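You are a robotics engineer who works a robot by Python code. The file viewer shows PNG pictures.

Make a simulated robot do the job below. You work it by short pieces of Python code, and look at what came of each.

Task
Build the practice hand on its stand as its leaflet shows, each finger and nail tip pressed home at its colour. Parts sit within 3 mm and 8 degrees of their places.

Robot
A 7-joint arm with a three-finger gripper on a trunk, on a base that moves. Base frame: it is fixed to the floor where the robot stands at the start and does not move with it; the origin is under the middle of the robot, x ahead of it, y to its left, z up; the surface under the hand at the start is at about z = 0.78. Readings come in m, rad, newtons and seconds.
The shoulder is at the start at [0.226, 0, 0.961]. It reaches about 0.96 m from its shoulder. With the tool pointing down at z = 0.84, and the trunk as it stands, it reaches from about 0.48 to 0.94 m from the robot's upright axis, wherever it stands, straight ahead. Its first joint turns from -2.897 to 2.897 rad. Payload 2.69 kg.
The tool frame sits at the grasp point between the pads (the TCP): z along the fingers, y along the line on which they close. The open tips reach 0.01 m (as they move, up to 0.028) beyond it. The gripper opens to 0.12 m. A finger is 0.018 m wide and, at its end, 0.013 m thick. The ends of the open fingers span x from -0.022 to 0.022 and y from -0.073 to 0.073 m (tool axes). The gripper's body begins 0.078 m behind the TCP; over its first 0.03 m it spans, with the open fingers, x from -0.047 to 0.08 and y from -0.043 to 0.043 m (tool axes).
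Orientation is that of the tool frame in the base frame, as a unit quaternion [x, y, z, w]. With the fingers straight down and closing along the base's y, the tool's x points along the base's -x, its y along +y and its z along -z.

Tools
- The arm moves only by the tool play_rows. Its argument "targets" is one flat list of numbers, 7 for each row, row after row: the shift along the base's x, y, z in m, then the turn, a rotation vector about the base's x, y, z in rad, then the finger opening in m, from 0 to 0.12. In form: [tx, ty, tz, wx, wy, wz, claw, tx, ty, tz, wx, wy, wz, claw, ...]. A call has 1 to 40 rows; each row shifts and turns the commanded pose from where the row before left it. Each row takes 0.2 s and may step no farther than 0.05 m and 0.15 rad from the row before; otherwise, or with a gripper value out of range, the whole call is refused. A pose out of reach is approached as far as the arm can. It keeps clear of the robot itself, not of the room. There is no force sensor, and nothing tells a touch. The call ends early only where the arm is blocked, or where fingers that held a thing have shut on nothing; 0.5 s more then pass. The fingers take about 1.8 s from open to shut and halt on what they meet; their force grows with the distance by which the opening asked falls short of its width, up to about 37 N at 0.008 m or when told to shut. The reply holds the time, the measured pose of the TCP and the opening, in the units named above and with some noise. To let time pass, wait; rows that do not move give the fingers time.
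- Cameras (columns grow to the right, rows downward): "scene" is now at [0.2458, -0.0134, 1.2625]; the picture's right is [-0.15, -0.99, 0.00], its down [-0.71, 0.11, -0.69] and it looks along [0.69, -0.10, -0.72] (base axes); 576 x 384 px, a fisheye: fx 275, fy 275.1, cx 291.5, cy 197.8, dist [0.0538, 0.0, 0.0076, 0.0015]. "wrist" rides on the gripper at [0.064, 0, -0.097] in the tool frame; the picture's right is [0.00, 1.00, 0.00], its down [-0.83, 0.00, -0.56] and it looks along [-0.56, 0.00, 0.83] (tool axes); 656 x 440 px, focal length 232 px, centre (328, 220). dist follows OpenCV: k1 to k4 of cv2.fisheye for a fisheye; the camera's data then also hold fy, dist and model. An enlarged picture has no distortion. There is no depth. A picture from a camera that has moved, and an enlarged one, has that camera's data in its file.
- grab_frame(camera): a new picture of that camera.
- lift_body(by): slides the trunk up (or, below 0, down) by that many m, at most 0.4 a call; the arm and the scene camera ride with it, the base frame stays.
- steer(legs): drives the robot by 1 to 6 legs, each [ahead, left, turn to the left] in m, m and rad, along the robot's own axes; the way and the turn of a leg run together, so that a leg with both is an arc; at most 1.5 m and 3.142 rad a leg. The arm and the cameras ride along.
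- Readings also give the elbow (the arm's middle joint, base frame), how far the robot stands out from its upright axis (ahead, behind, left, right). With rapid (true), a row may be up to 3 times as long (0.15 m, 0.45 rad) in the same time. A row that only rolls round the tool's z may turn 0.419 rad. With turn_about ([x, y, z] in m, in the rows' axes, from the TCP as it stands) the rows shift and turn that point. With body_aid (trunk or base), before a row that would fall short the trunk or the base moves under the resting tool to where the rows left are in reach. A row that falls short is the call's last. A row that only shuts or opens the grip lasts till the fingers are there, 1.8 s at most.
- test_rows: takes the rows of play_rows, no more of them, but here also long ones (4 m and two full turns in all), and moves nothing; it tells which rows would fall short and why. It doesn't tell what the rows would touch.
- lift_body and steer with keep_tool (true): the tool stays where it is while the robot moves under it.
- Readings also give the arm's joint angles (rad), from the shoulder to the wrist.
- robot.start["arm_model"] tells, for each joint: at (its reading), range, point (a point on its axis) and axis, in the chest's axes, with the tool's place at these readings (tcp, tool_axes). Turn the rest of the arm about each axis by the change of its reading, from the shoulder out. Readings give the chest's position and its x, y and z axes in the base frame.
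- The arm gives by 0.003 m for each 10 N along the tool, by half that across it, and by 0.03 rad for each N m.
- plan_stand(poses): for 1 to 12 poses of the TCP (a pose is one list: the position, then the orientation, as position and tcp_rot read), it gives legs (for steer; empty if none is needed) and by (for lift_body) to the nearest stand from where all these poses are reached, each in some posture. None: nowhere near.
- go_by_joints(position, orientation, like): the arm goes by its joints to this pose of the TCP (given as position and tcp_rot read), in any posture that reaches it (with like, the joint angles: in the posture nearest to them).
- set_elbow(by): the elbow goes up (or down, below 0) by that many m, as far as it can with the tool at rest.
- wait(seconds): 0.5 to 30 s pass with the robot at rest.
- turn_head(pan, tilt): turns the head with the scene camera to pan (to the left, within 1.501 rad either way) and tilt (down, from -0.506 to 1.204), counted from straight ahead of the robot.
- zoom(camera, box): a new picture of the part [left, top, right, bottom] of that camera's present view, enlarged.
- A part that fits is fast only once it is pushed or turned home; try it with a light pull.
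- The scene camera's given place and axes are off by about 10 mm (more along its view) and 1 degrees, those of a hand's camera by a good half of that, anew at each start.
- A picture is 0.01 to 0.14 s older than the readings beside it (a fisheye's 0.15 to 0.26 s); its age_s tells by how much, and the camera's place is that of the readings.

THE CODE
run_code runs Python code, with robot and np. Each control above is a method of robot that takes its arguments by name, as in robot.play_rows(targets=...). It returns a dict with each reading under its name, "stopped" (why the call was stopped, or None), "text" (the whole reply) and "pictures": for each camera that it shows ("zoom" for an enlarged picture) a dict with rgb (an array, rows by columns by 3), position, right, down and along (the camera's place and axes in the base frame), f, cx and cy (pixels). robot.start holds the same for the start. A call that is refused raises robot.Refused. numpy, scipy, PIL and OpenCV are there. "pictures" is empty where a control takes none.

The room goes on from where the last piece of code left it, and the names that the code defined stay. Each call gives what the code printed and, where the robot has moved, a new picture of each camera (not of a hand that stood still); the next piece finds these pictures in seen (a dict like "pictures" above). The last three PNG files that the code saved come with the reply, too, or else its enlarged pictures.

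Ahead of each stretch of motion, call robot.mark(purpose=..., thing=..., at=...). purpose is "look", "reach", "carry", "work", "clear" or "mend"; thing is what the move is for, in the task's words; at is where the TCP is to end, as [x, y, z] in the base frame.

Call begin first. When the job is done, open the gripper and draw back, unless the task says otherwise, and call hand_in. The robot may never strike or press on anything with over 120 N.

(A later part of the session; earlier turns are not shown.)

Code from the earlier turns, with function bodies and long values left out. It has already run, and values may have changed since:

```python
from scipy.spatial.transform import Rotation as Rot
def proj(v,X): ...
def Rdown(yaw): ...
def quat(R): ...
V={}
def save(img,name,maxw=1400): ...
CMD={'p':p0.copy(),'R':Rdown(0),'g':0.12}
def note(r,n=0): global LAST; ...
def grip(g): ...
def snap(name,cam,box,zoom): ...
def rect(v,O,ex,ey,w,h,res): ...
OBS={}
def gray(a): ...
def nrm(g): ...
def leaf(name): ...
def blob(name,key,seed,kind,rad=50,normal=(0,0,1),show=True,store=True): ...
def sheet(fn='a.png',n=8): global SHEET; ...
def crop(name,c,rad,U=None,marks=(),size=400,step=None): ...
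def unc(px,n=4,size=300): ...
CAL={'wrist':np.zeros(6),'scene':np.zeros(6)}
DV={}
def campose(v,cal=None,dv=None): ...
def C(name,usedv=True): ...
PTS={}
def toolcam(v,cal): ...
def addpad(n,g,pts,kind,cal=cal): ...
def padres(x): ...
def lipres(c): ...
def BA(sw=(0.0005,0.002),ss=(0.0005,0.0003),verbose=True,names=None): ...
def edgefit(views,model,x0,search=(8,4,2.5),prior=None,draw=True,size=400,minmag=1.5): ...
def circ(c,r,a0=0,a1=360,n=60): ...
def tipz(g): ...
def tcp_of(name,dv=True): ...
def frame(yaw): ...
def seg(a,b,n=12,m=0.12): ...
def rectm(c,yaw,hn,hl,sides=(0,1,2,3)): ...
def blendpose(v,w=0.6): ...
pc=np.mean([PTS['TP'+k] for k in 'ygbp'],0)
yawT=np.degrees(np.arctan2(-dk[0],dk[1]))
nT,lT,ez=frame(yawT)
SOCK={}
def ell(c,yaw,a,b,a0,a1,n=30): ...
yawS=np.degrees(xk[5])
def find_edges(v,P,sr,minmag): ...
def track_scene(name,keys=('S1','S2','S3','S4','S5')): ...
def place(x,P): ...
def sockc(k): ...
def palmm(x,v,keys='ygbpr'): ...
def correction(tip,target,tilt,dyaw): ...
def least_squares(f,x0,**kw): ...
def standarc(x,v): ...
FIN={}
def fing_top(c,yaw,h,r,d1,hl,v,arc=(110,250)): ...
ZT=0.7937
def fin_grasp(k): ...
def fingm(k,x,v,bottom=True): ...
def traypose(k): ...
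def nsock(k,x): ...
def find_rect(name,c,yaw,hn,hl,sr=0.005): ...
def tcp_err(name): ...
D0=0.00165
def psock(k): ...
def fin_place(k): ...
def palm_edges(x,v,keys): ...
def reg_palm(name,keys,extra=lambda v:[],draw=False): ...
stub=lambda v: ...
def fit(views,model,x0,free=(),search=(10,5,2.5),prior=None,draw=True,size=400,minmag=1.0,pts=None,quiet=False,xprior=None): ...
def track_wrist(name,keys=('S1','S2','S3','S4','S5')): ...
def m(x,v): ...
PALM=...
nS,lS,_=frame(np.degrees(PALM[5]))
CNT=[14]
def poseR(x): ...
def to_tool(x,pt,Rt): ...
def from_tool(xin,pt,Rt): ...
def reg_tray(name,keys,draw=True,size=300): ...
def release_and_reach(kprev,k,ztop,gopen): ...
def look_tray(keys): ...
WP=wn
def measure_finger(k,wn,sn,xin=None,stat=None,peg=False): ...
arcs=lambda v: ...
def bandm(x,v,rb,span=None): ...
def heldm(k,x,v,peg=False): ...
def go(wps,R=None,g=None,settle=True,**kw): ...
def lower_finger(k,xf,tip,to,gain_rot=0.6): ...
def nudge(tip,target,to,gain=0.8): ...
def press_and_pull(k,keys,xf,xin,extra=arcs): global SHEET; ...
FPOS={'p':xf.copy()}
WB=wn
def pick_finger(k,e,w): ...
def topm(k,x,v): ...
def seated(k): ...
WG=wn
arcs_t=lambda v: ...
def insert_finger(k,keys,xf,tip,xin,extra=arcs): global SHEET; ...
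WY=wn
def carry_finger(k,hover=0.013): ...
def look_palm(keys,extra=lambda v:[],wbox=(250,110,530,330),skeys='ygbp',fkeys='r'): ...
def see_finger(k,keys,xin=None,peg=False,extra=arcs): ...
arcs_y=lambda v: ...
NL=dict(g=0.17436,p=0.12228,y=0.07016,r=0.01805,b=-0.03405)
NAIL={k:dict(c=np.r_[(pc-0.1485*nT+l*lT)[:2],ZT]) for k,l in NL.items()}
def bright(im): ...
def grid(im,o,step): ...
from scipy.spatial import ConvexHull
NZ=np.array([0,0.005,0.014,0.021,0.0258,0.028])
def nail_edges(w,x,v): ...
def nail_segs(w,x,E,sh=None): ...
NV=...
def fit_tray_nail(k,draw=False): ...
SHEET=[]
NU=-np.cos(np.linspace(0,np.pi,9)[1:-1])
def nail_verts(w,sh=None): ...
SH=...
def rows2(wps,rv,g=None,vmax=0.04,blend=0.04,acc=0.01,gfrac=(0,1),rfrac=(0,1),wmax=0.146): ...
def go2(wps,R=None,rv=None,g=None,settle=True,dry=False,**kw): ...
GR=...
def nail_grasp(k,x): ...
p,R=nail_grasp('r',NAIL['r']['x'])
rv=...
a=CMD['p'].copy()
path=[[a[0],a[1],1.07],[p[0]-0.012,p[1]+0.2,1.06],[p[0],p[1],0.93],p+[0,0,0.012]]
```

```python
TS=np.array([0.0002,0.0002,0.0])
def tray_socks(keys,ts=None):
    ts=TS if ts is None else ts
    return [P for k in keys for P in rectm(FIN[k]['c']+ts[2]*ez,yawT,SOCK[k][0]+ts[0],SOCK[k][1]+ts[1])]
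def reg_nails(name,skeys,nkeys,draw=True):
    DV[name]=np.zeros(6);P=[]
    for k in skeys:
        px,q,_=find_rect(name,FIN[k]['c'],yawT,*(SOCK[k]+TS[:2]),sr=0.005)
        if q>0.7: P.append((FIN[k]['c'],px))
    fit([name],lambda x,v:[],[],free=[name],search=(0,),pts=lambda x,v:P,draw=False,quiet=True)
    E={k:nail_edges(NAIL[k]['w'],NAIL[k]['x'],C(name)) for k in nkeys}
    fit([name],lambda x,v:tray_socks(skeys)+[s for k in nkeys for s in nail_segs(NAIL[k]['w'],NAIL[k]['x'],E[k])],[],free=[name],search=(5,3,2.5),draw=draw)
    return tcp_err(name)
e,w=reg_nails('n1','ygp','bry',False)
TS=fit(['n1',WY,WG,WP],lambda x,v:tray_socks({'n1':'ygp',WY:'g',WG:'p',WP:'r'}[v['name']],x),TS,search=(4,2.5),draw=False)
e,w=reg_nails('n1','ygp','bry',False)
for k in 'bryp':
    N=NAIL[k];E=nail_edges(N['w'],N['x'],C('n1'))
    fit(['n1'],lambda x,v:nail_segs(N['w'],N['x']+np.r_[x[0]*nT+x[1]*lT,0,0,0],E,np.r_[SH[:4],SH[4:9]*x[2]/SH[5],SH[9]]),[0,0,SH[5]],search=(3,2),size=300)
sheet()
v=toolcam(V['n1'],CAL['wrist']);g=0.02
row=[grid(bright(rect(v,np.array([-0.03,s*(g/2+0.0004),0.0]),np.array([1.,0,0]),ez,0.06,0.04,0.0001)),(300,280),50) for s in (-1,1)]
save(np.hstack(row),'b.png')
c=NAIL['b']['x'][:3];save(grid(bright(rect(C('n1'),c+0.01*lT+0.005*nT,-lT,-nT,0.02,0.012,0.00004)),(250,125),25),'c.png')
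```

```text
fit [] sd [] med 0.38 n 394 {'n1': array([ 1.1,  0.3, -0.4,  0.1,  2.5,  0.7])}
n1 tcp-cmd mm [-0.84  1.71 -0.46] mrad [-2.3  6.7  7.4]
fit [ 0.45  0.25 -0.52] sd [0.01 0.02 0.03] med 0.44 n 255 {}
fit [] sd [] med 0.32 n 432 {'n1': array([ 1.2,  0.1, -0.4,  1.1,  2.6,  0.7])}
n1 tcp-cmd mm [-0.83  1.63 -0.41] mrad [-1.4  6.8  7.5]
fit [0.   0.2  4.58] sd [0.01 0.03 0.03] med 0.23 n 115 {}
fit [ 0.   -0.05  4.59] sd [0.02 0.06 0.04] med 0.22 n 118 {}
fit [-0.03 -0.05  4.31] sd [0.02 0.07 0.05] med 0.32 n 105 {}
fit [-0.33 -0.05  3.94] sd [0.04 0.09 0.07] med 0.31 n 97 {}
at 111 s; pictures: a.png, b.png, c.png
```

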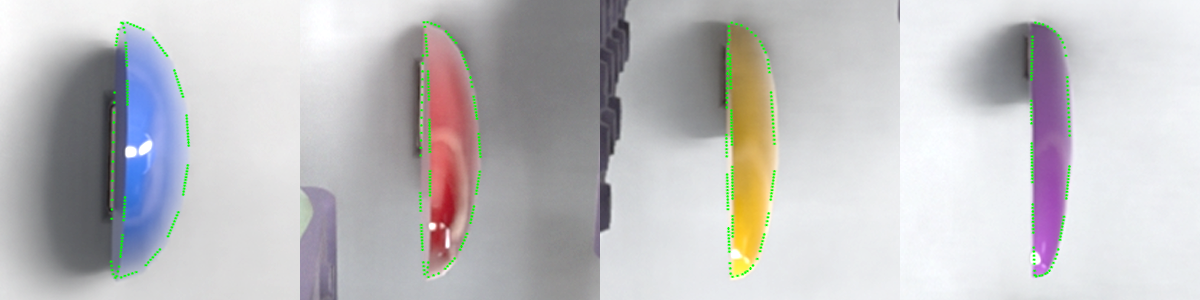

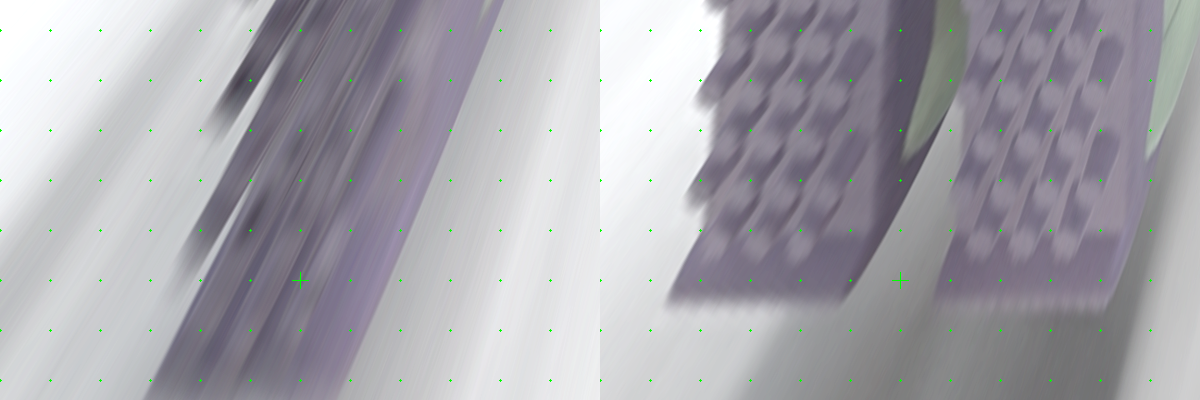

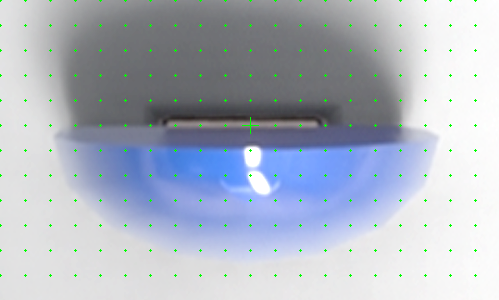

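```python
SH[4:9]*=0.0045/SH[5]
GR=dict(r=(0.0055,0,0.015,0.0045),p=(0.0,25,0.0158,0.0034),b=(0.0055,0,0.015,0.0045),g=(0.0055,0,0.015,0.0045),y=(0.0055,0,0.015,0.0045))
p,R=nail_grasp('r',NAIL['r']['x'])
go([p-e],R=Rot.from_rotvec(-0.8*w).as_matrix()@R,acc=0.004,g=0.014)
blendpose(snap('n2','wrist',[150,0,450,330],5),0.3)
e2,w2=reg_nails('n2','ygp','by',False)
pt,Rt=tcp_of('n2');print('nail in tool',to_tool(NAIL['r']['x'],pt,Rt)[0]*1000)
xin=to_tool(NAIL['r']['x'],pt,Rt)
if abs(xin[0][1]+0.00225)<0.001 and 0.0035<xin[0][0]<0.007:
    r=grip(0.0)
blendpose(snap('n3','wrist',[150,0,450,330],5),0.3);snap('m3','scene',[255,160,400,245],6)
crop('n3',proj(C('n3'),NAIL['r']['x'][:3]+0.012*ez),170,size=600);crop('m3',proj(C('m3'),NAIL['r']['x'][:3]+0.012*ez),120,size=600);sheet()
```

```text
t=112.2 rows=5 cmd=[ 0.634  -0.2271  0.8353] err_mm=[-2.6  0.9  0. ] rot=[-0.0052  0.0036  0.0045] gap=0.0139 chest=[0.1271, 0.0008, 0.9612] stopped=None
fit [] sd [] med 0.32 n 368 {'n2': array([ 1.1,  0.5, -0.9, -0.4,  3.1,  0.6])}
n2 tcp-cmd mm [-0.1   1.32 -0.98] mrad [-3.7  6.1  5.8]
nail in tool [ 4.9647 -1.6339 40.6057]
t=113.2 rows=1 cmd=[ 0.634  -0.2271  0.8353] err_mm=[-2.3  0.5 -0.7] rot=[0.0019 0.0029 0.003 ] gap=0.0044 chest=[0.1271, 0.0008, 0.9612] stopped=None
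at 113 s; pictures: scene, wrist, a.png
```

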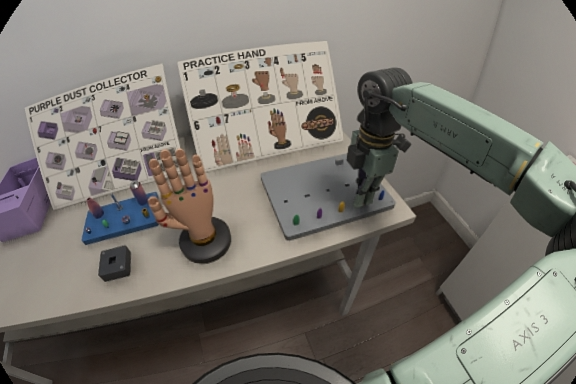

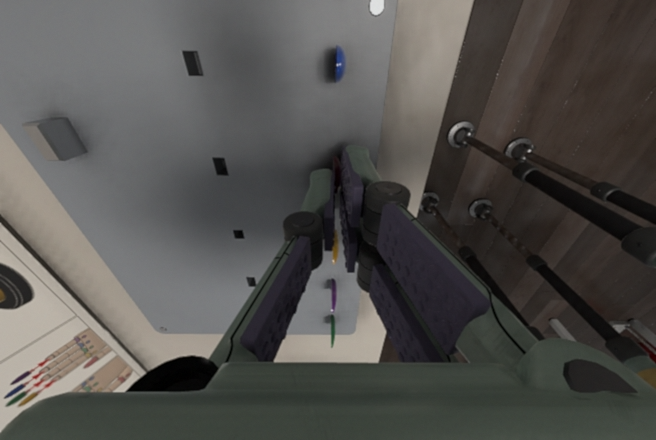

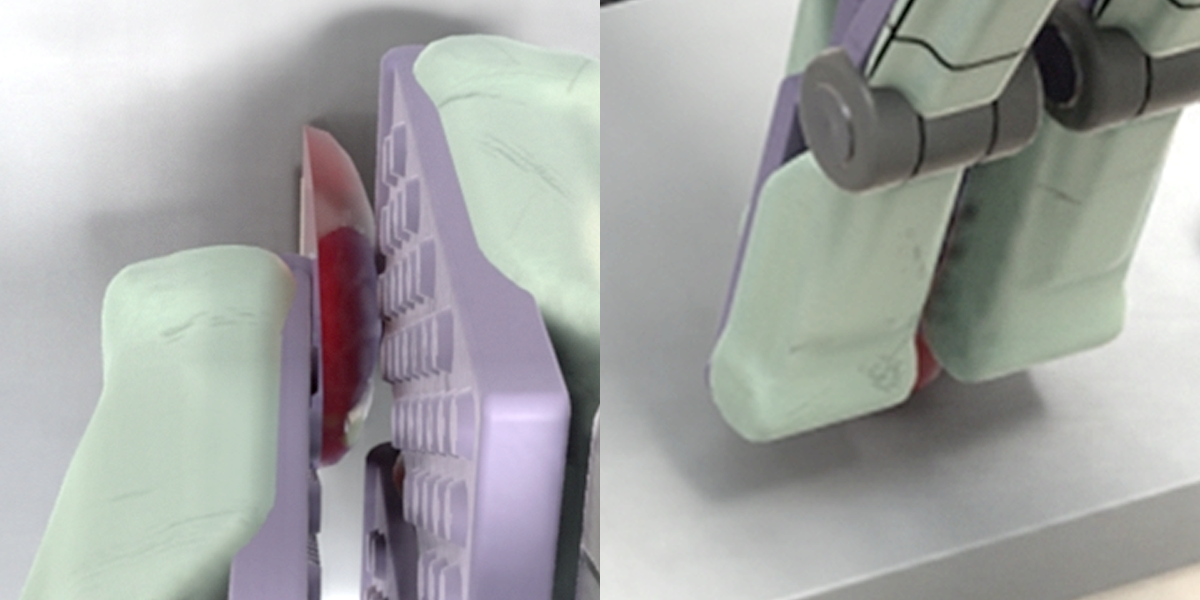

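```python
_fe=find_edges if '_fe' not in globals() else _fe
MASK=[None]
def find_edges(v,P,sr,minmag):
    q,nn,ok=_fe(v,P,sr,minmag)
    if MASK[0] is not None: ok=ok&MASK[0](P,v)
    return q,nn,ok
NPOS={}
def make_mask(pt,Rt,g,hand=False,held=None):
    def m(P,v):
        d=v['position']-P;L=np.linalg.norm(d,axis=1)[:,None];d=d/L
        s=np.r_[np.arange(0.0008,0.02,0.0004),np.arange(0.02,0.15,0.0015)];X=P[:,None]+d[:,None]*np.minimum(s[None],L)[...,None]
        T=(X-pt)@Rt;x,y,z=np.abs(T[...,0]),T[...,1],T[...,2];tz=tipz(g)+0.001
        hit=(x<0.0097)&(y<-g/2+0.0001)&(y>-g/2-0.0135)&(z<tz)&(z>-0.035)
        hit|=(x>0.0035)&(x<0.0225)&(y>g/2)&(y<g/2+0.0135)&(z<tz)&(z>-0.035)
        hit|=(np.hypot(np.abs(y)-g/2-0.011,z+0.03)<0.009)&(x<np.where(y>0,0.025,0.012))
        ya=np.abs(y)-(g/2+(0.017-g/2)*(-0.03-z)/0.058);hit|=(z<-0.03)&(z>-0.08)&(ya>0)&(ya<0.016)&(x<np.where(y>0,0.023,0.01))
        if hand:
            for k,xx in FPOS.items():
                Q=(X-xx[:3])@poseR(xx);F=FIN[k];r2=Q[...,0]**2+Q[...,1]**2;h=Q[...,2]-F['h']
                hit|=(r2<F['r']**2)&(h<-0.0002)&(Q[...,2]>0)
                hit|=(h>=-0.0002)&(Q[...,0]>-D0+0.0001)&(r2/(F['r']+0.0002)**2+(np.maximum(h-0.004,0)/0.0084)**2<1)
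        for k,xx in list(NPOS.items() if hand else [])+([held] if held else []):
            Q=(X-xx[:3])@poseR(xx);w=np.interp(Q[...,2],NZ,np.r_[SH[0],.01,.01,SH[1:4]]*100)*NAIL[k]['w']+0.0002;t=np.interp(Q[...,2],NZ,np.r_[SH[4],SH[4:9]])+0.0002
            hn=(Q[...,2]>0)&(Q[...,2]<0.0283)&(Q[...,0]<0.0002)&((Q[...,0]/t)**2+(Q[...,1]/w)**2<1)
            hn|=(Q[...,2]<=0)&(Q[...,2]>-PEG[2]-0.0002)&(np.abs(Q[...,1])<FIN[k]['hl'])&(np.abs(Q[...,0]-PEG[0])<PEG[1]+0.0002)
            own=np.linalg.norm((P-xx[:3])@poseR(xx)-[0,0,0.012],axis=1)
            if held and k==held[0]: hn&=(((P-xx[:3])@poseR(xx))[:,2]<-1)[:,None] if np.ptp(P[:,2])>1e-4 else True
            hit|=hn
        return ~hit.any(1)
    return m
PEG=np.array([-0.00103,0.0013,0.007])   # centre ahead of the flat back, half thickness, length
def inhand_nail(k,name,skeys,nkeys):
    MASK[0]=None;reg_nails(name,skeys,nkeys,False);pt,Rt=tcp_of(name);N=NAIL[k];x=N['x'].copy()
    MASK[0]=make_mask(pt,Rt,LAST['finger_gap'])
    for s in ((6,3),(3,2)):
        E=nail_edges(N['w'],x,C(name))
        x=fit([name],lambda x,v:nail_segs(N['w'],x,E),x,xprior=N['x'],prior=[.0005,.0005,.0001,.03,.03,.03],search=s,draw=s[0]==3,size=500,minmag=0.5)
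    MASK[0]=None;xin=to_tool(x,pt,Rt);print('moved',((x-N['x'])*1000).round(2),'in hand',(xin[0]*1000).round(2));return xin
xin=inhand_nail('r','n3','ygp','by');sheet()
snap('h1','scene',[95,125,300,270],6);leaf('h1');track_scene('h1')
fit(['h1'],lambda x,v:[],[],free=['h1'],search=(0,),draw=False)
for k in 'rygbp':
    d=(nsock(k,FPOS[k])-nsock(k,seated(k)))*1000
    x=fit(['h1'],lambda x,v:topm(k,x,v),FPOS[k],search=(4,2.5),prior=[.0001,.0001,.0001,.003,.003,.005],minmag=0.4,size=240,quiet=True)
    d2=(nsock(k,x)-nsock(k,seated(k)))*1000;print(k,np.round([d@nS,d@lS,d[2]],2),np.round([d2@nS,d2@lS,d2[2]],2));FPOS[k]=x
sheet('b.png')
```

```text
fit [] sd [] med 0.3 n 328 {'n3': array([ 0.7,  0. , -1. ,  3.4,  2.1,  0.1])}
n3 tcp-cmd mm [-0.84  1.36 -0.92] mrad [5.2 4.7 5.8]
fit [ 636.42 -230.23  793.71    2.83  -20.81  204.35] sd [0.06 0.07 0.1  4.48 2.5  5.5 ] med 0.18 n 111 {}
fit [ 636.36 -230.21  793.71    5.55  -18.9   207.9 ] sd [0.07 0.07 0.1  5.05 2.61 5.79] med 0.12 n 103 {}
moved [ -0.05   0.26   0.01   5.55 -18.9   22.27] in hand [ 5.23 -2.24 40.62]
fit [] sd [] med 0.15 n 73 {'h1': array([ 0.1, -0. ,  0.1, -0. ,  0.1, -0.1])}
r [0.06 0.02 0.12] [ 0.05 -0.05  0.1 ]
y [-0.02 -0.01  0.03] [-0.09  0.28  0.03]
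g [-0.09 -0.12  0.19] [-0.08  0.06  0.2 ]
b [-0.01  0.07  0.23] [ 0.83 -0.1   0.49]
p [-0.05  0.03  0.19] [-0.13 -0.06  0.15]
at 113 s; pictures: a.png, b.png
```

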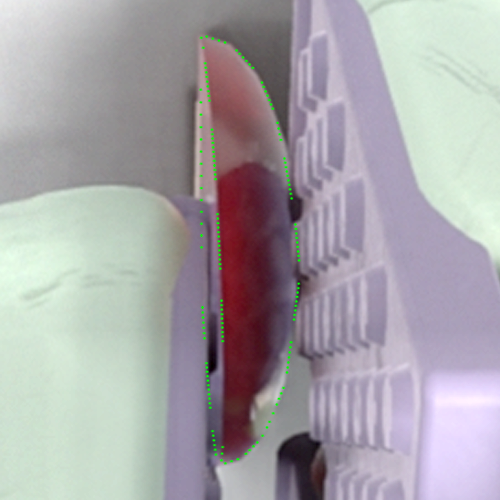

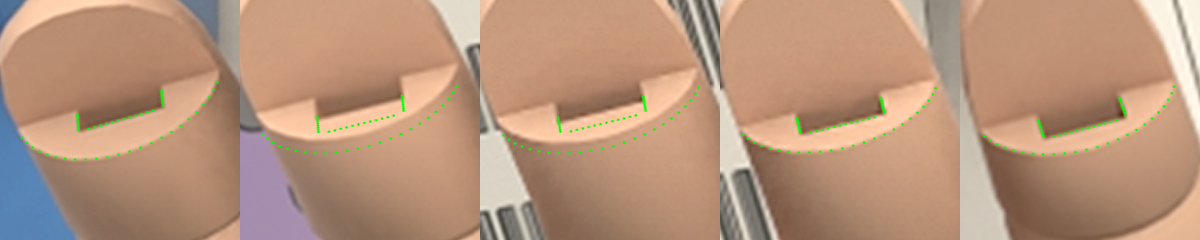

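```python
FPOS['b']=seated('b');FPOS['y']=seated('y');FPOS['g']=seated('g')
for n,ks in (('h1','rygbp'),('s45','gbp'),('s42','gbp'),('s40','bp'),('s35','bp')):
    for k in ks:
        x0=seated(k);mv=lambda x:x0+np.r_[x[0]*lS+x[1]*ez,0,0,0]
        a=fit([n],lambda x,v:bandm(mv(x),v,FIN[k]['rb']),[0,0],search=(6,3,2.5),draw=n=='h1',size=240,quiet=True)
        b=fit([n],lambda x,v:topm(k,mv(x),v),[0,0.0005],search=(6,3,2.5),draw=n=='h1',size=240,minmag=0.4,quiet=True)
        print(n,k,'band l,z',(a*1000).round(2),'top l,z',(b*1000).round(2))
SHEET=SHEET[1::2]+SHEET[0::2];sheet(n=5)
crop('h1',proj(C('h1'),psock('g')+0.02*ez),330,size=800);sheet('b.png')
```

```text
h1 r band l,z [-0.    0.26] top l,z [-0.07  0.14]
h1 y band l,z [0.03 0.34] top l,z [-0.08  1.28]
h1 g band l,z [0.28 0.06] top l,z [-0.09  1.21]
h1 b band l,z [ 0.1  -0.02] top l,z [-0.17  1.13]
h1 p band l,z [-0.15  0.31] top l,z [-0.07  0.05]
s45 g band l,z [ 0.33 -0.09] top l,z [-0.1   1.22]
s45 b band l,z [ 0.07 -0.17] top l,z [-0.18  1.1 ]
s45 p band l,z [-0.08  0.09] top l,z [-0.08 -0.04]
s42 g band l,z [ 0.43 -0.15] top l,z [-0.    1.17]
s42 b band l,z [ 0.13 -0.18] top l,z [-0.09  1.07]
s42 p band l,z [-0.02  0.05] top l,z [-0.01 -0.05]
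s40 b band l,z [ 0.03 -0.25] top l,z [-0.16  1.06]
s40 p band l,z [-0.08  0.06] top l,z [-0.07 -0.06]
s35 b band l,z [ 0.15 -0.23] top l,z [-0.15  1.04]
s35 p band l,z [-0.09  0.05] top l,z [-0.06 -0.07]
at 113 s; pictures: a.png, b.png
```

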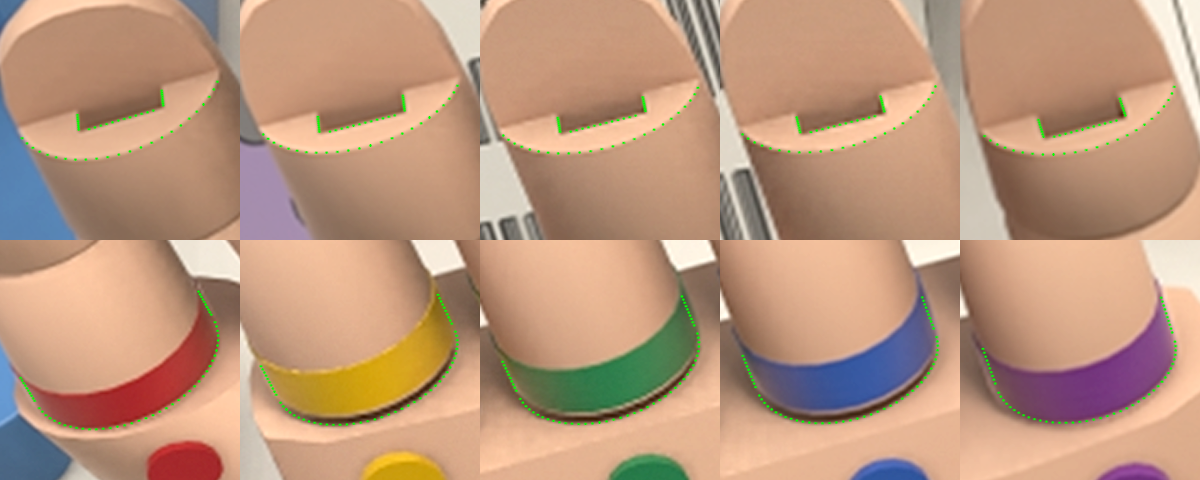

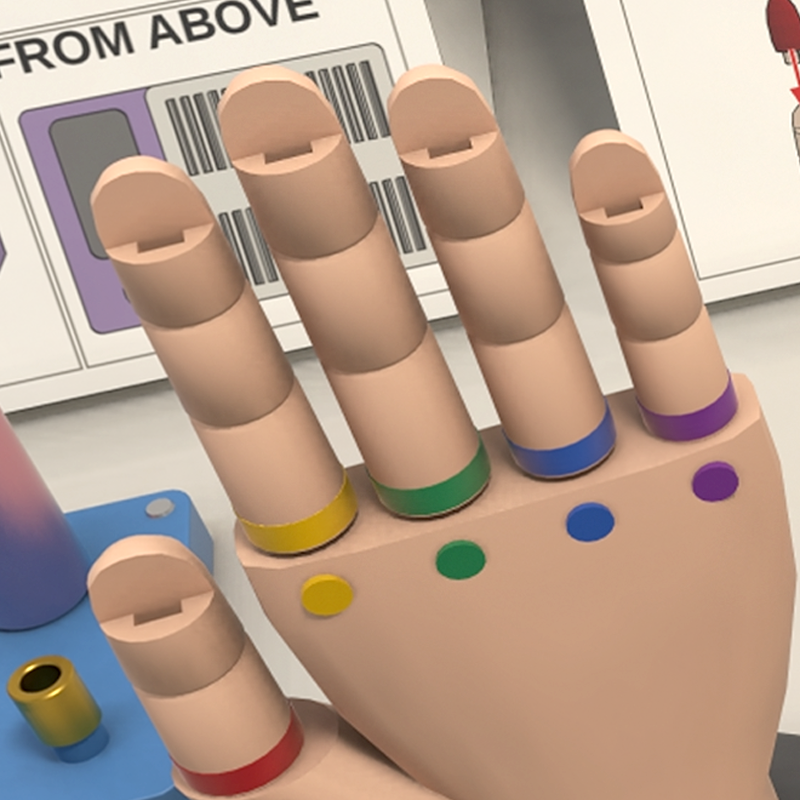

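```python
for k,dz in dict(r=0,y=1.2,g=1.13,b=1.05,p=0).items():
    if dz: FPOS[k]=seated(k)+np.r_[0,0,dz/1000,0,0,0]
REG=dict(y=(-15,0.018),g=(-8,0.008),b=(9,0.015))
def regrasp(k):
    F=FIN[k];psi,dep=REG[k];r=F['r']+0.0002;s=np.sqrt(r*r-0.004**2);R=Rdown(np.degrees(PALM[5])-270+psi)
    p=FPOS[k][:3]-(r-s)/2*R[:,1];p[2]+=F['h']-dep+tipz(r+s)+0.0003;return p,R
p,R=regrasp('y');a=CMD['p'].copy()
path=[[a[0],a[1],0.93],p-0.16*lS+0.06*ez,p+0.06*ez,p+0.026*ez]
go2(path,R=R,g=0.026,dry=True,rfrac=(0.2,0.8))
robot.mark(purpose='mend',thing='yellow finger, standing proud of its socket',at=p.tolist())
grip(0.014)
go2(path,R=R,g=0.026,rfrac=(0.2,0.8),gfrac=(0.3,0.31),blend=0.06)
print(LAST['joint angles'])
blendpose(snap('q1','wrist',[130,0,450,330],5),0.3)
save(V['q1']['rgb'],'a.png',900)
```

```text
19 every row is in reach
t=113.8 rows=1 cmd=[ 0.634  -0.2271  0.8353] err_mm=[-2.2  0.4 -0.6] rot=[0.0019 0.0029 0.003 ] gap=0.0141 chest=[0.1271, 0.0008, 0.9612] stopped=None
t=117.7 rows=19 cmd=[0.5917 0.1486 1.0318] err_mm=[-1.5  1.2 -1.4] rot=[ 0.0043 -0.0042  0.0037] gap=0.0261 chest=[0.1271, 0.0008, 0.9616] stopped=None
[0.742, 2.138, -1.129, 1.82, -0.899, 1.785, 2.85]
at 118 s; pictures: scene, wrist, a.png
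```

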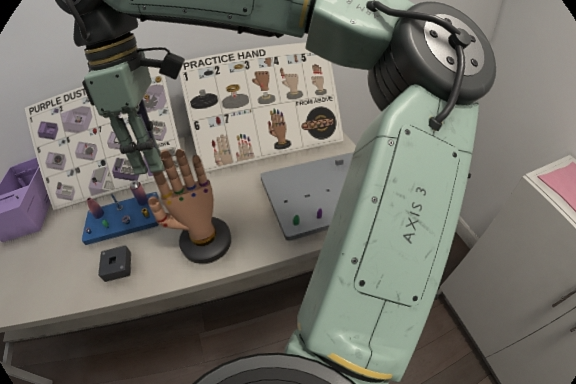

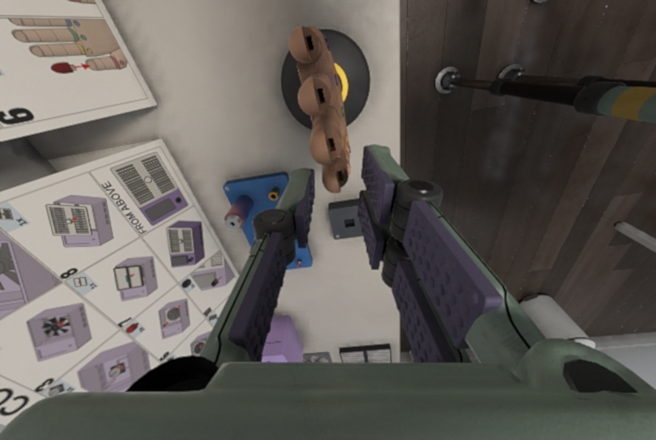

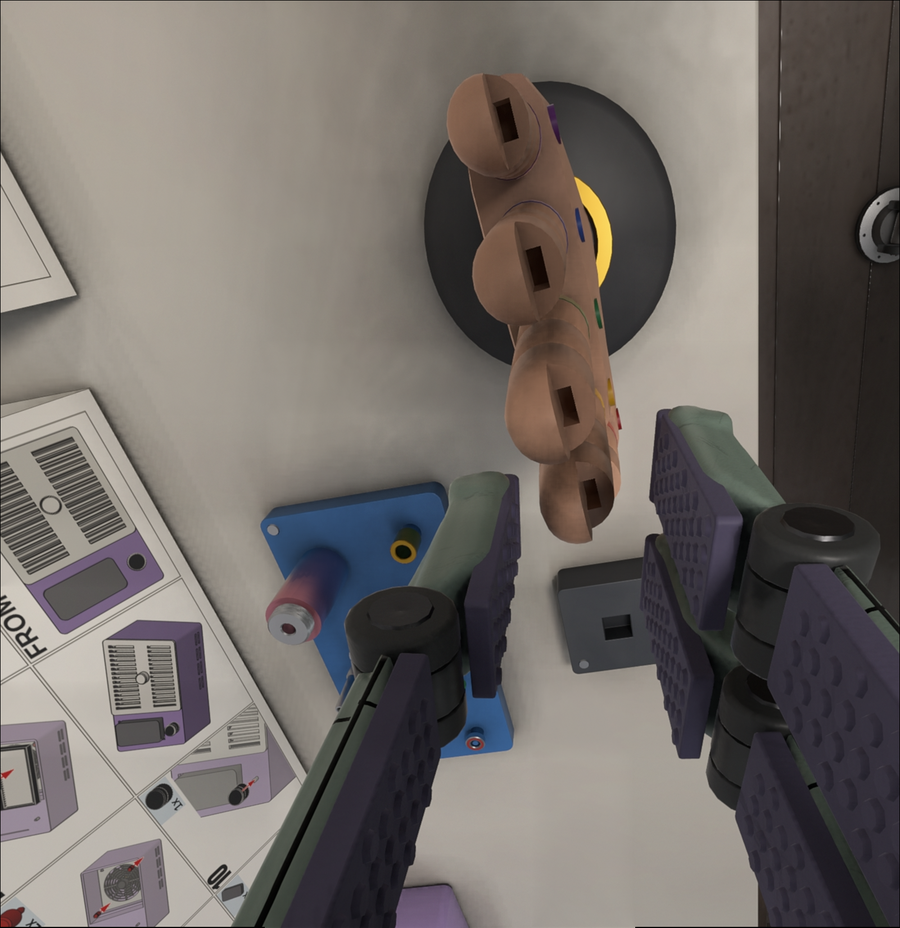

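```python
def look_hand(keys,scene=True,draw=True,held=None,wbox=(190,0,420,300)):
    i=CNT[0];CNT[0]+=1;wn,sn=f'w{i}',f's{i}';MASK[0]=None
    blendpose(snap(wn,'wrist',list(wbox),5),0.3);DV[wn]=np.zeros(6);pt,Rt=tcp_of(wn);g=LAST['finger_gap']
    vis=make_mask(pt,Rt,g,True,held);v=C(wn)
    tw=track_wrist(wn,[k for k in ('S3','S4','S5') if make_far(PTS[k],v,vis)])
    for k,d in tw.items():
        if np.linalg.norm(d)>12: del OBS[wn][k]
    P=[];H,W=v['rgb'].shape[:2]
    for k in keys:
        X=nsock(k,FPOS[k]);u=proj(v,X)
        if not(vis(X[None]+[0,0,0.0003],v)[0] and 40<u[0]<W-40 and 40<u[1]<H-40): continue
        px,q,Y=find_rect(wn,X,yawS,0.0015,FIN[k]['hl'],sr=0.003)
        if q>0.65: P.append((X,px))
    fit([wn],lambda x,v:[],[],free=[wn],search=(0,),pts=lambda x,v:P,draw=False,quiet=True)
    pt,Rt=tcp_of(wn);MASK[0]=make_mask(pt,Rt,g,True,held)
    EN={k:nail_edges(NAIL[k]['w'],x,C(wn)) for k,x in NPOS.items()}
    stat=lambda v:[Q for k in keys for Q in topm(k,FPOS[k],v)]+((arcs(v)+[s for k in EN for s in nail_segs(NAIL[k]['w'],NPOS[k],EN[k])]) if v['cam']=='wrist' else [])
    fit([wn],lambda x,v:stat(v),[],free=[wn],search=(8,4,2.5),minmag=0.4,size=400,draw=draw)
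    if scene:
        snap(sn,'scene',[95,125,300,270],6);leaf(sn);track_scene(sn)
        fit([sn],lambda x,v:stat(v),[],free=[sn],search=(0,2.5),minmag=0.4,draw=False,quiet=True)
    e,w=tcp_err(wn);return wn,sn,e,w,stat
def make_far(X,v,vis):
    d=X-v['position'];return vis((v['position']+d/np.linalg.norm(d)*0.155)[None],v)[0]
def proud(sn,ks):
    out={}
    for k in ks:
        x0=seated(k);mv=lambda x:x0+np.r_[x[0]*lS+x[1]*ez,0,0,0]
        b=fit([sn],lambda x,v:[place(mv(x),circ([0,0,0.006],FIN[k]['rb'],125,250,40))],[0,0.0005],search=(6,3,2.5),draw=False,quiet=True);out[k]=(b*1000).round(2).tolist()
    print('band top l,z',out);crop(sn,proj(C(sn),psock('g')*0.5+psock('b')*0.5+0.003*ez),200,size=400);return out
proud('h1','rygbp');SHEET=[]
wn,sn,e,w,stat=look_hand('ygbp',False);Q1=wn
for k in 'ygbp':
    fit([wn,'h1'],lambda x,v:topm(k,FPOS[k]+np.r_[x[0]*nS+x[1]*lS+x[2]*ez,0,0,x[3]],v),[0,0,0,0],search=(4,2.5),minmag=0.4,draw=False)
p,R=regrasp('y')
go([p-e+0.02*ez,p-e],R=Rot.from_rotvec(-0.8*w).as_matrix()@R,acc=0.004,rfrac=(0,0.3),blend=0.003)
wn,sn,e,w,stat=look_hand('ygbp',False)
d=to_tool(FPOS['y'],*tcp_of(wn));print(d[0]*1000,(tcp_of(wn)[0]-p)*1000);sheet()
```

```text
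band top l,z {'r': [-0.02, 0.64], 'y': [-0.18, 1.84], 'g': [-0.02, 1.72], 'b': [-0.1, 1.68], 'p': [0.0, 0.53]}
fit [] sd [] med 0.38 n 244 {'w46': array([-1.3,  0.4,  0. ,  1.2, -4.1, -2. ])}
w46 tcp-cmd mm [-1.87  1.08 -0.14] mrad [ 4.2 -5.6  3.5]
fit [  0.04  -0.1    0.19 -11.01] sd [ 0.03  0.36  0.82 13.23] med 0.18 n 53 {}
fit [-0.13 -0.02  0.17 11.04] sd [ 0.02  0.03  0.04 10.49] med 0.17 n 102 {}
fit [-0.27 -0.08  0.24 11.58] sd [ 0.03  0.04  0.05 12.07] med 0.3 n 103 {}
fit [ 0.03  0.02 -0.02  0.82] sd [0.02 0.03 0.05 9.8 ] med 0.13 n 104 {}
t=119.2 rows=7 cmd=[0.5936 0.1475 1.0059] err_mm=[-1.2  1.2 -0.4] rot=[-0.0023  0.0012  0.005 ] gap=0.0261 chest=[0.1271, 0.0008, 0.9616] stopped=None
fit [] sd [] med 0.45 n 240 {'w47': array([-1.9, -0.2,  1.2,  1.5, -0.9, -1.5])}
w47 tcp-cmd mm [-1.44  1.14 -0.36] mrad [1.  0.2 4.8]
[-0.1232  0.6145 71.5844] [ 0.4289  0.0538 -0.2215]
at 119 s; pictures: scene, wrist, a.png
```

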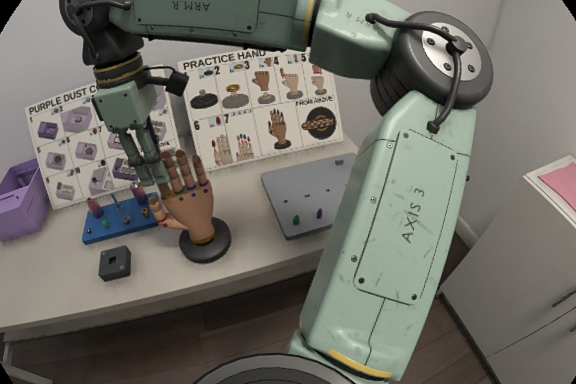

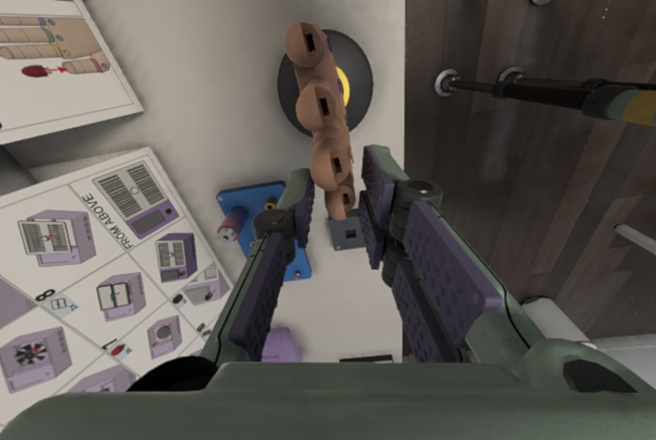

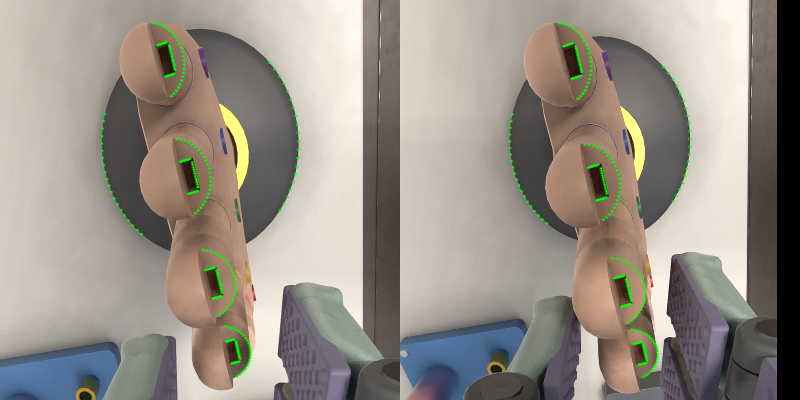

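```python
r0=grip(0.007)
wn,sn,e,w,stat=look_hand('gbp',True,False);REF=tcp_of(wn);proud(sn,'y');CMDREF=CMD['p'].copy()
r1=go([CMD['p']+0.002*ez],acc=0.002)
wn,sn,e,w,stat=look_hand('gbp',True,False);print((tcp_of(wn)[0]-REF[0])*1000);proud(sn,'y');sheet()
```

```text
t=120.2 rows=1 cmd=[0.5936 0.1475 1.0059] err_mm=[-1.2  1.2 -0.5] rot=[-0.0023  0.0012  0.005 ] gap=0.0148 chest=[0.1271, 0.0008, 0.9616] stopped=None
fit [] sd [] med 0.29 n 187 {'w48': array([-1.8, -0.3,  0.7,  1.5, -0.6, -3. ])}
w48 tcp-cmd mm [-1.3   1.07 -0.87] mrad [1.  0.5 3.2]
band top l,z {'y': [-0.02, 2.01]}
t=121.0 rows=3 cmd=[0.5936 0.1475 1.0079] err_mm=[-0.6  1.8 -0.1] rot=[0.0006 0.0012 0.005 ] gap=0.0148 chest=[0.1271, 0.0008, 0.9616] stopped=None
fit [] sd [] med 0.33 n 192 {'w49': array([-1.4,  0.5, -0.3,  1.5, -0.4, -5. ])}
w49 tcp-cmd mm [-1.18  1.1  -0.33] mrad [1.2 0.4 3.1]
[0.121  0.0259 2.5397]
band top l,z {'y': [-2.52, 1.15]}
at 121 s; pictures: scene, wrist, a.png
```

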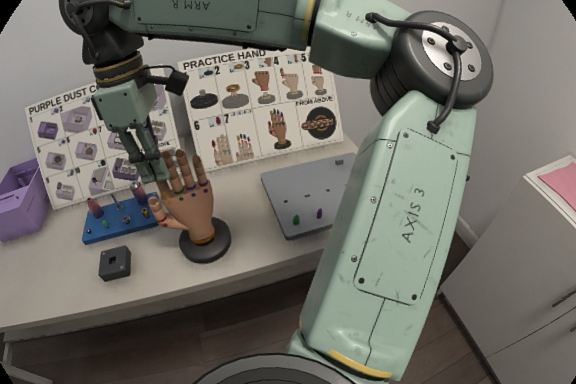

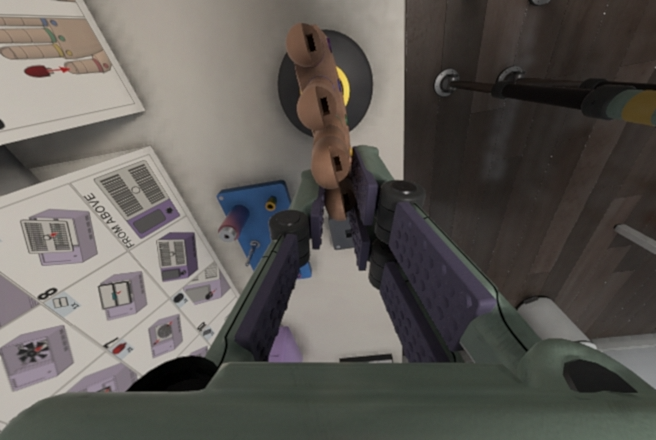

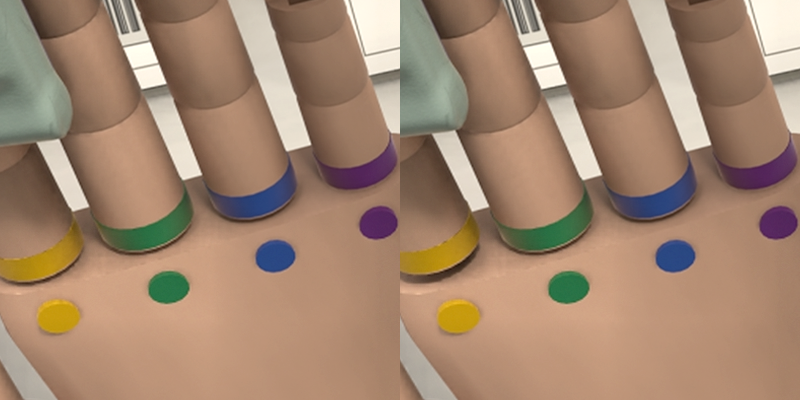

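```python
def held_tip(k,wn,xin):
    x=from_tool(xin,*tcp_of(wn));tip=place(x,[0,0,-0.01]);d=(tip-psock(k))*1000;print('peg tip n,l,z',np.round([d@nS,d@lS,d[2]],2));return tip
xin=to_tool(FPOS['y'],*REF);tip=held_tip('y',wn,xin)
go([CMD['p']+(psock('y')[2]+0.001-tip[2])*ez],acc=0.003)
wn,sn,e,w,stat=look_hand('gbp',False,False);tip=held_tip('y',wn,xin)
assert np.linalg.norm((tip-psock('y'))[:2])<0.001
nudge(tip,psock('y'),-0.0025,0.5)
wn,sn,e,w,stat=look_hand('gbp',False,False);tip=held_tip('y',wn,xin)
assert tip[2]-psock('y')[2]<-0.0012
efree=e[2];zs=CMD['p'][2]-(tip[2]+0.0098-psock('y')[2]);a=CMD['p'].copy();print('neutral',zs)
r1=go([[a[0],a[1],zs-0.006]],acc=0.002,vmax=0.003)
wn,sn,e,w,stat=look_hand('gbp',True,False);tip=held_tip('y',wn,xin);proud(sn,'y');sheet()
```

```text
peg tip n,l,z [ 0.13  0.   -6.06]
t=122.1 rows=5 cmd=[0.5936 0.1475 1.015 ] err_mm=[-2.1  1.8  1.5] rot=[-0.0023  0.0012  0.005 ] gap=0.0148 chest=[0.1271, 0.0008, 0.9616] stopped=None
fit [] sd [] med 0.33 n 190 {'w50': array([-0.9,  0.3, -0.5,  0.9, -1.7, -3.6])}
w50 tcp-cmd mm [-1.27  1.04  0.27] mrad [0.7 0.4 3.6]
peg tip n,l,z [ 0.02 -0.06  1.6 ]
t=123.4 rows=6 cmd=[0.5935 0.1475 1.0109] err_mm=[-0.3  1.7 -1.5] rot=[0.0006 0.0012 0.005 ] gap=0.0148 chest=[0.1271, 0.0008, 0.9616] stopped=None
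fit [] sd [] med 0.32 n 186 {'w51': array([-0.9,  0.5,  0.3,  0.9, -1.5, -4.6])}
w51 tcp-cmd mm [-1.19  1.24  0.28] mrad [1.4 0.5 3. ]
peg tip n,l,z [ 0.15  0.2  -2.49]
neutral 1.0035788013466256
t=125.1 rows=8 cmd=[0.5935 0.1475 0.9976] err_mm=[-1.6  1.9  4.8] rot=[-0.0023 -0.0016  0.0036] gap=0.0148 chest=[0.125, 0.0002, 0.96] stopped=None
fit [] sd [] med 0.3 n 190 {'w52': array([-0.6,  0.2,  2.2,  2.1, -3. , -4.3])}
w52 tcp-cmd mm [-1.76  0.96  6.22] mrad [ 1.  -4.3  2. ]
peg tip n,l,z [-0.11 -0.05 -9.86]
band top l,z {'y': [0.09, 0.56]}
at 125 s; pictures: scene, wrist, a.png
```

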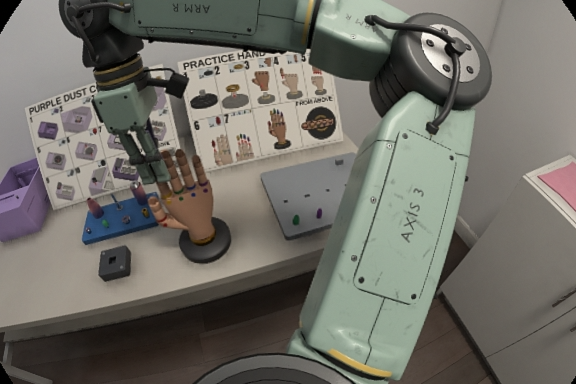

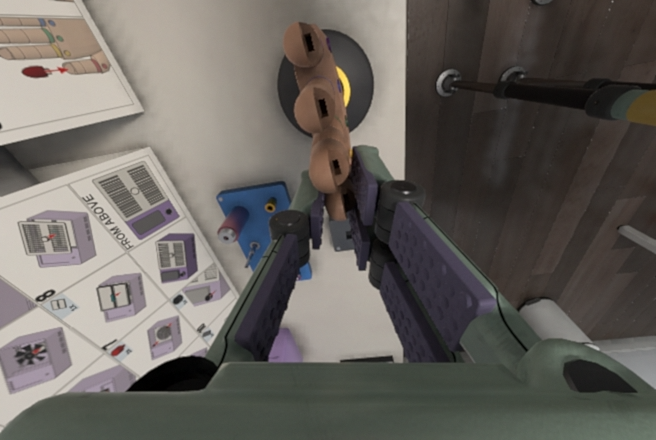

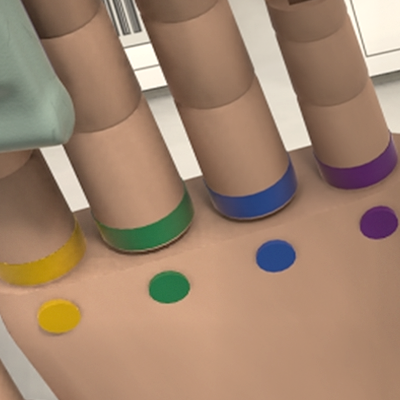

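```python
r2=go([[a[0],a[1],zs+0.0013]],acc=0.002,vmax=0.003)
wn,sn,e,w,stat=look_hand('gbp',True,False);tip=held_tip('y',wn,xin);pr=proud(sn,'y')
if tip[2]-psock('y')[2]<-0.0094:
    go([[a[0],a[1],zs-0.0005]],acc=0.002,settle=False)
    grip(0.024)
    wn,sn,e,w,stat=look_hand('gbp',True,False);pr=proud(sn,'y')
sheet()
```

```text
t=126.4 rows=6 cmd=[0.5935 0.1475 1.0049] err_mm=[-1.3  1.8 -2.4] rot=[-0.0009 -0.0002  0.0036] gap=0.0148 chest=[0.1261, -0.0003, 0.9615] stopped=None
fit [] sd [] med 0.33 n 190 {'w53': array([-1.8,  0.8, -0.1,  2.5, -1.7, -4.7])}
w53 tcp-cmd mm [-1.55  1.   -1.05] mrad [ 0.6 -1.4  2.1]
peg tip n,l,z [-0.13 -0.04 -9.83]
band top l,z {'y': [-0.06, 0.61]}
t=126.7 rows=1 cmd=[0.5935 0.1475 1.0031] err_mm=[-1.3  1.9 -0.7] rot=[-0.0009 -0.0002  0.0036] gap=0.0148 chest=[0.126, -0.0004, 0.9616] stopped=None
t=127.5 rows=1 cmd=[0.5935 0.1475 1.0031] err_mm=[-2.6  2.2  0. ] rot=[-0.0037 -0.0002  0.005 ] gap=0.0241 chest=[0.126, -0.0003, 0.9616] stopped=None
fit [] sd [] med 0.32 n 190 {'w54': array([-1.6,  1. ,  0.8,  0.6, -2.6, -3.7])}
w54 tcp-cmd mm [-1.55  1.45 -0.2 ] mrad [-0.7 -1.5  2.6]
band top l,z {'y': [-0.03, 0.69]}
at 128 s; pictures: scene, wrist, a.png
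```

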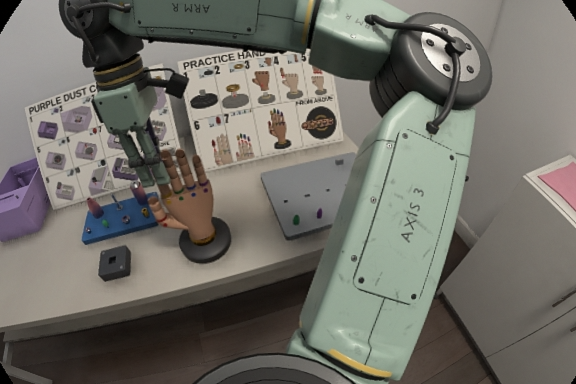

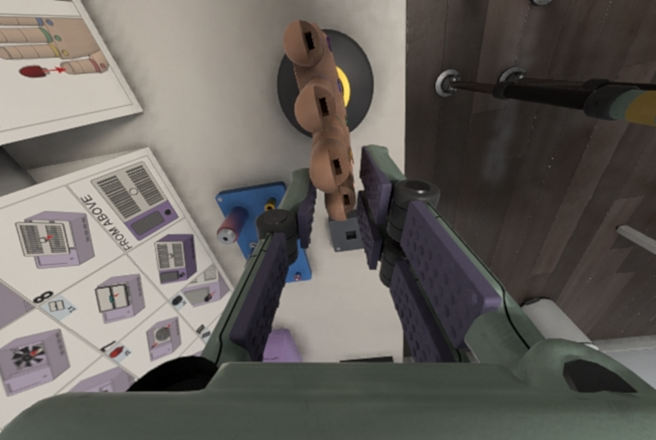

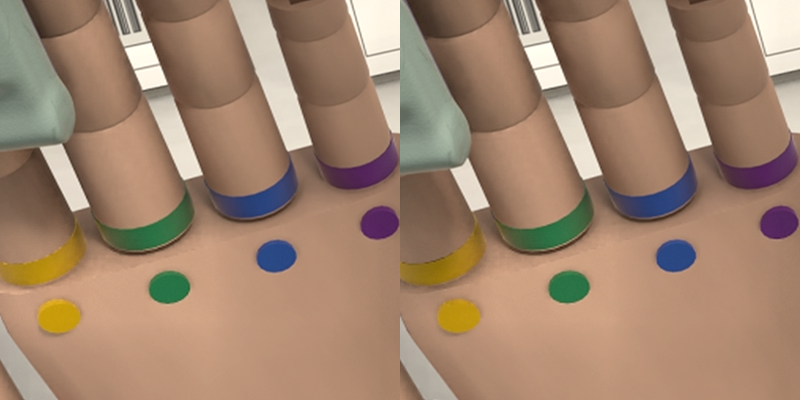

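```python
FPOS['y']=seated('y')
p,R=regrasp('g');a=CMD['p'].copy();e=np.array([-0.0014,0.0012,0.0]);w=np.array([0,0,0.003])
robot.mark(purpose='mend',thing='green finger, standing proud of its socket',at=p.tolist())
go([a+0.016*ez,p-e],R=Rot.from_rotvec(-w).as_matrix()@R,g=0.028,acc=0.005,gfrac=(0,0.01),rfrac=(0,0.6))
wn,sn,e,w,stat=look_hand('ygbp',False)
d=to_tool(FPOS['g'],*tcp_of(wn));print(d[0]*1000,(tcp_of(wn)[0]-p)*1000);sheet()
```

```text
t=129.0 rows=7 cmd=[0.5989 0.1262 1.0258] err_mm=[-2.1  1.2 -1. ] rot=[ 0.004   0.0045 -0.0008] gap=0.028 chest=[0.126, -0.0003, 0.9616] stopped=None
fit [] sd [] med 0.27 n 242 {'w55': array([-0.9,  0.8,  0.4,  3.1, -1.2, -4.1])}
w55 tcp-cmd mm [-0.92  1.37 -0.12] mrad [ 6.7  1.6 -2.4]
[ 0.7389  0.9226 91.7461] [ 0.4756  0.1681 -0.1188]
at 129 s; pictures: scene, wrist, a.png
```

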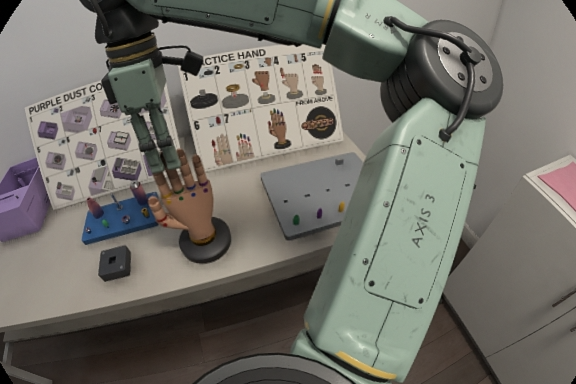

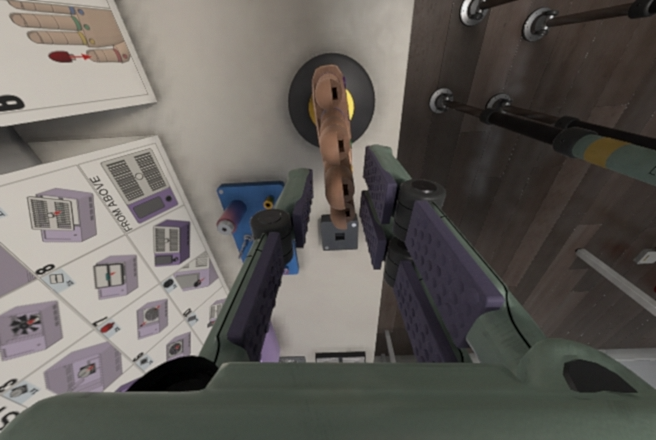

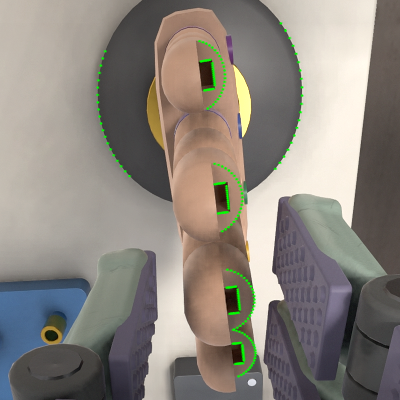

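```python
def held_fit(k,wn,sn,x0,peg=False):
    FPOS[k]=x0;MASK[0]=make_mask(*tcp_of(wn),LAST['finger_gap'],True)
    x=fit([wn,sn],lambda x,v:topm(k,x,v) if v['cam']=='wrist' else heldm(k,x,v,peg) if peg else [place(x,circ([0,0,0.00655],FIN[k]['rb'],125,250,40))],x0,prior=[.002,.002,.0002,.02,.02,.02],search=(6,3,2.5),minmag=0.3,size=300)
    FPOS[k]=x;xin=to_tool(x,*tcp_of(wn));return xin,held_tip(k,wn,xin)
def regrip_and_lift(k,keys,g):
    grip(g)
    wn,sn,e,w,stat=look_hand(keys,True,False);xin,tip=held_fit(k,wn,sn,FPOS[k])
    go([CMD['p']+(psock(k)[2]+0.001-tip[2])*ez],acc=0.003);FPOS[k]=FPOS[k]+np.r_[0,0,0.01,0,0,0]
    wn,sn,e,w,stat=look_hand(keys,True,False);held_tip(k,wn,xin)
    return held_fit(k,wn,sn,from_tool(xin,*tcp_of(wn)),True)
xin,tip=regrip_and_lift('g','bp',0.007);sheet()
```

```text
t=130.0 rows=1 cmd=[0.5989 0.1262 1.0258] err_mm=[-2.2  1.2 -1. ] rot=[ 0.004   0.0045 -0.0008] gap=0.0152 chest=[0.126, -0.0003, 0.9616] stopped=None
fit [] sd [] med 0.25 n 151 {'w56': array([-1. ,  0.4,  0.9,  2.7, -0.5, -8.5])}
w56 tcp-cmd mm [-0.93  0.98  0.37] mrad [ 6.2  2.4 -6.8]
fit [596.99 127.17 933.99  -3.74   4.31 281.54] sd [ 0.27  0.12  0.18  1.36  4.23 11.77] med 0.13 n 88 {}
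peg tip n,l,z [-0.07 -0.17 -8.58]
t=131.1 rows=5 cmd=[0.5989 0.1262 1.0353] err_mm=[-2.6  1.1  1. ] rot=[0.0026 0.003  0.0005] gap=0.0152 chest=[0.126, -0.0003, 0.9616] stopped=None
fit [] sd [] med 0.26 n 154 {'w57': array([-1.5,  0.2,  0.7,  2.7,  0.3, -9.5])}
w57 tcp-cmd mm [-1.31  0.89  0.57] mrad [ 5.6  2.1 -5.9]
peg tip n,l,z [-0.45 -0.22  1.2 ]
fit [596.14 126.86 943.91  -5.31  11.08 289.41] sd [ 0.24  0.11  0.18  0.83  3.73 10.61] med 0.35 n 125 {}
peg tip n,l,z [-1.05 -0.24  1.34]
at 131 s; pictures: scene, wrist, a.png
```

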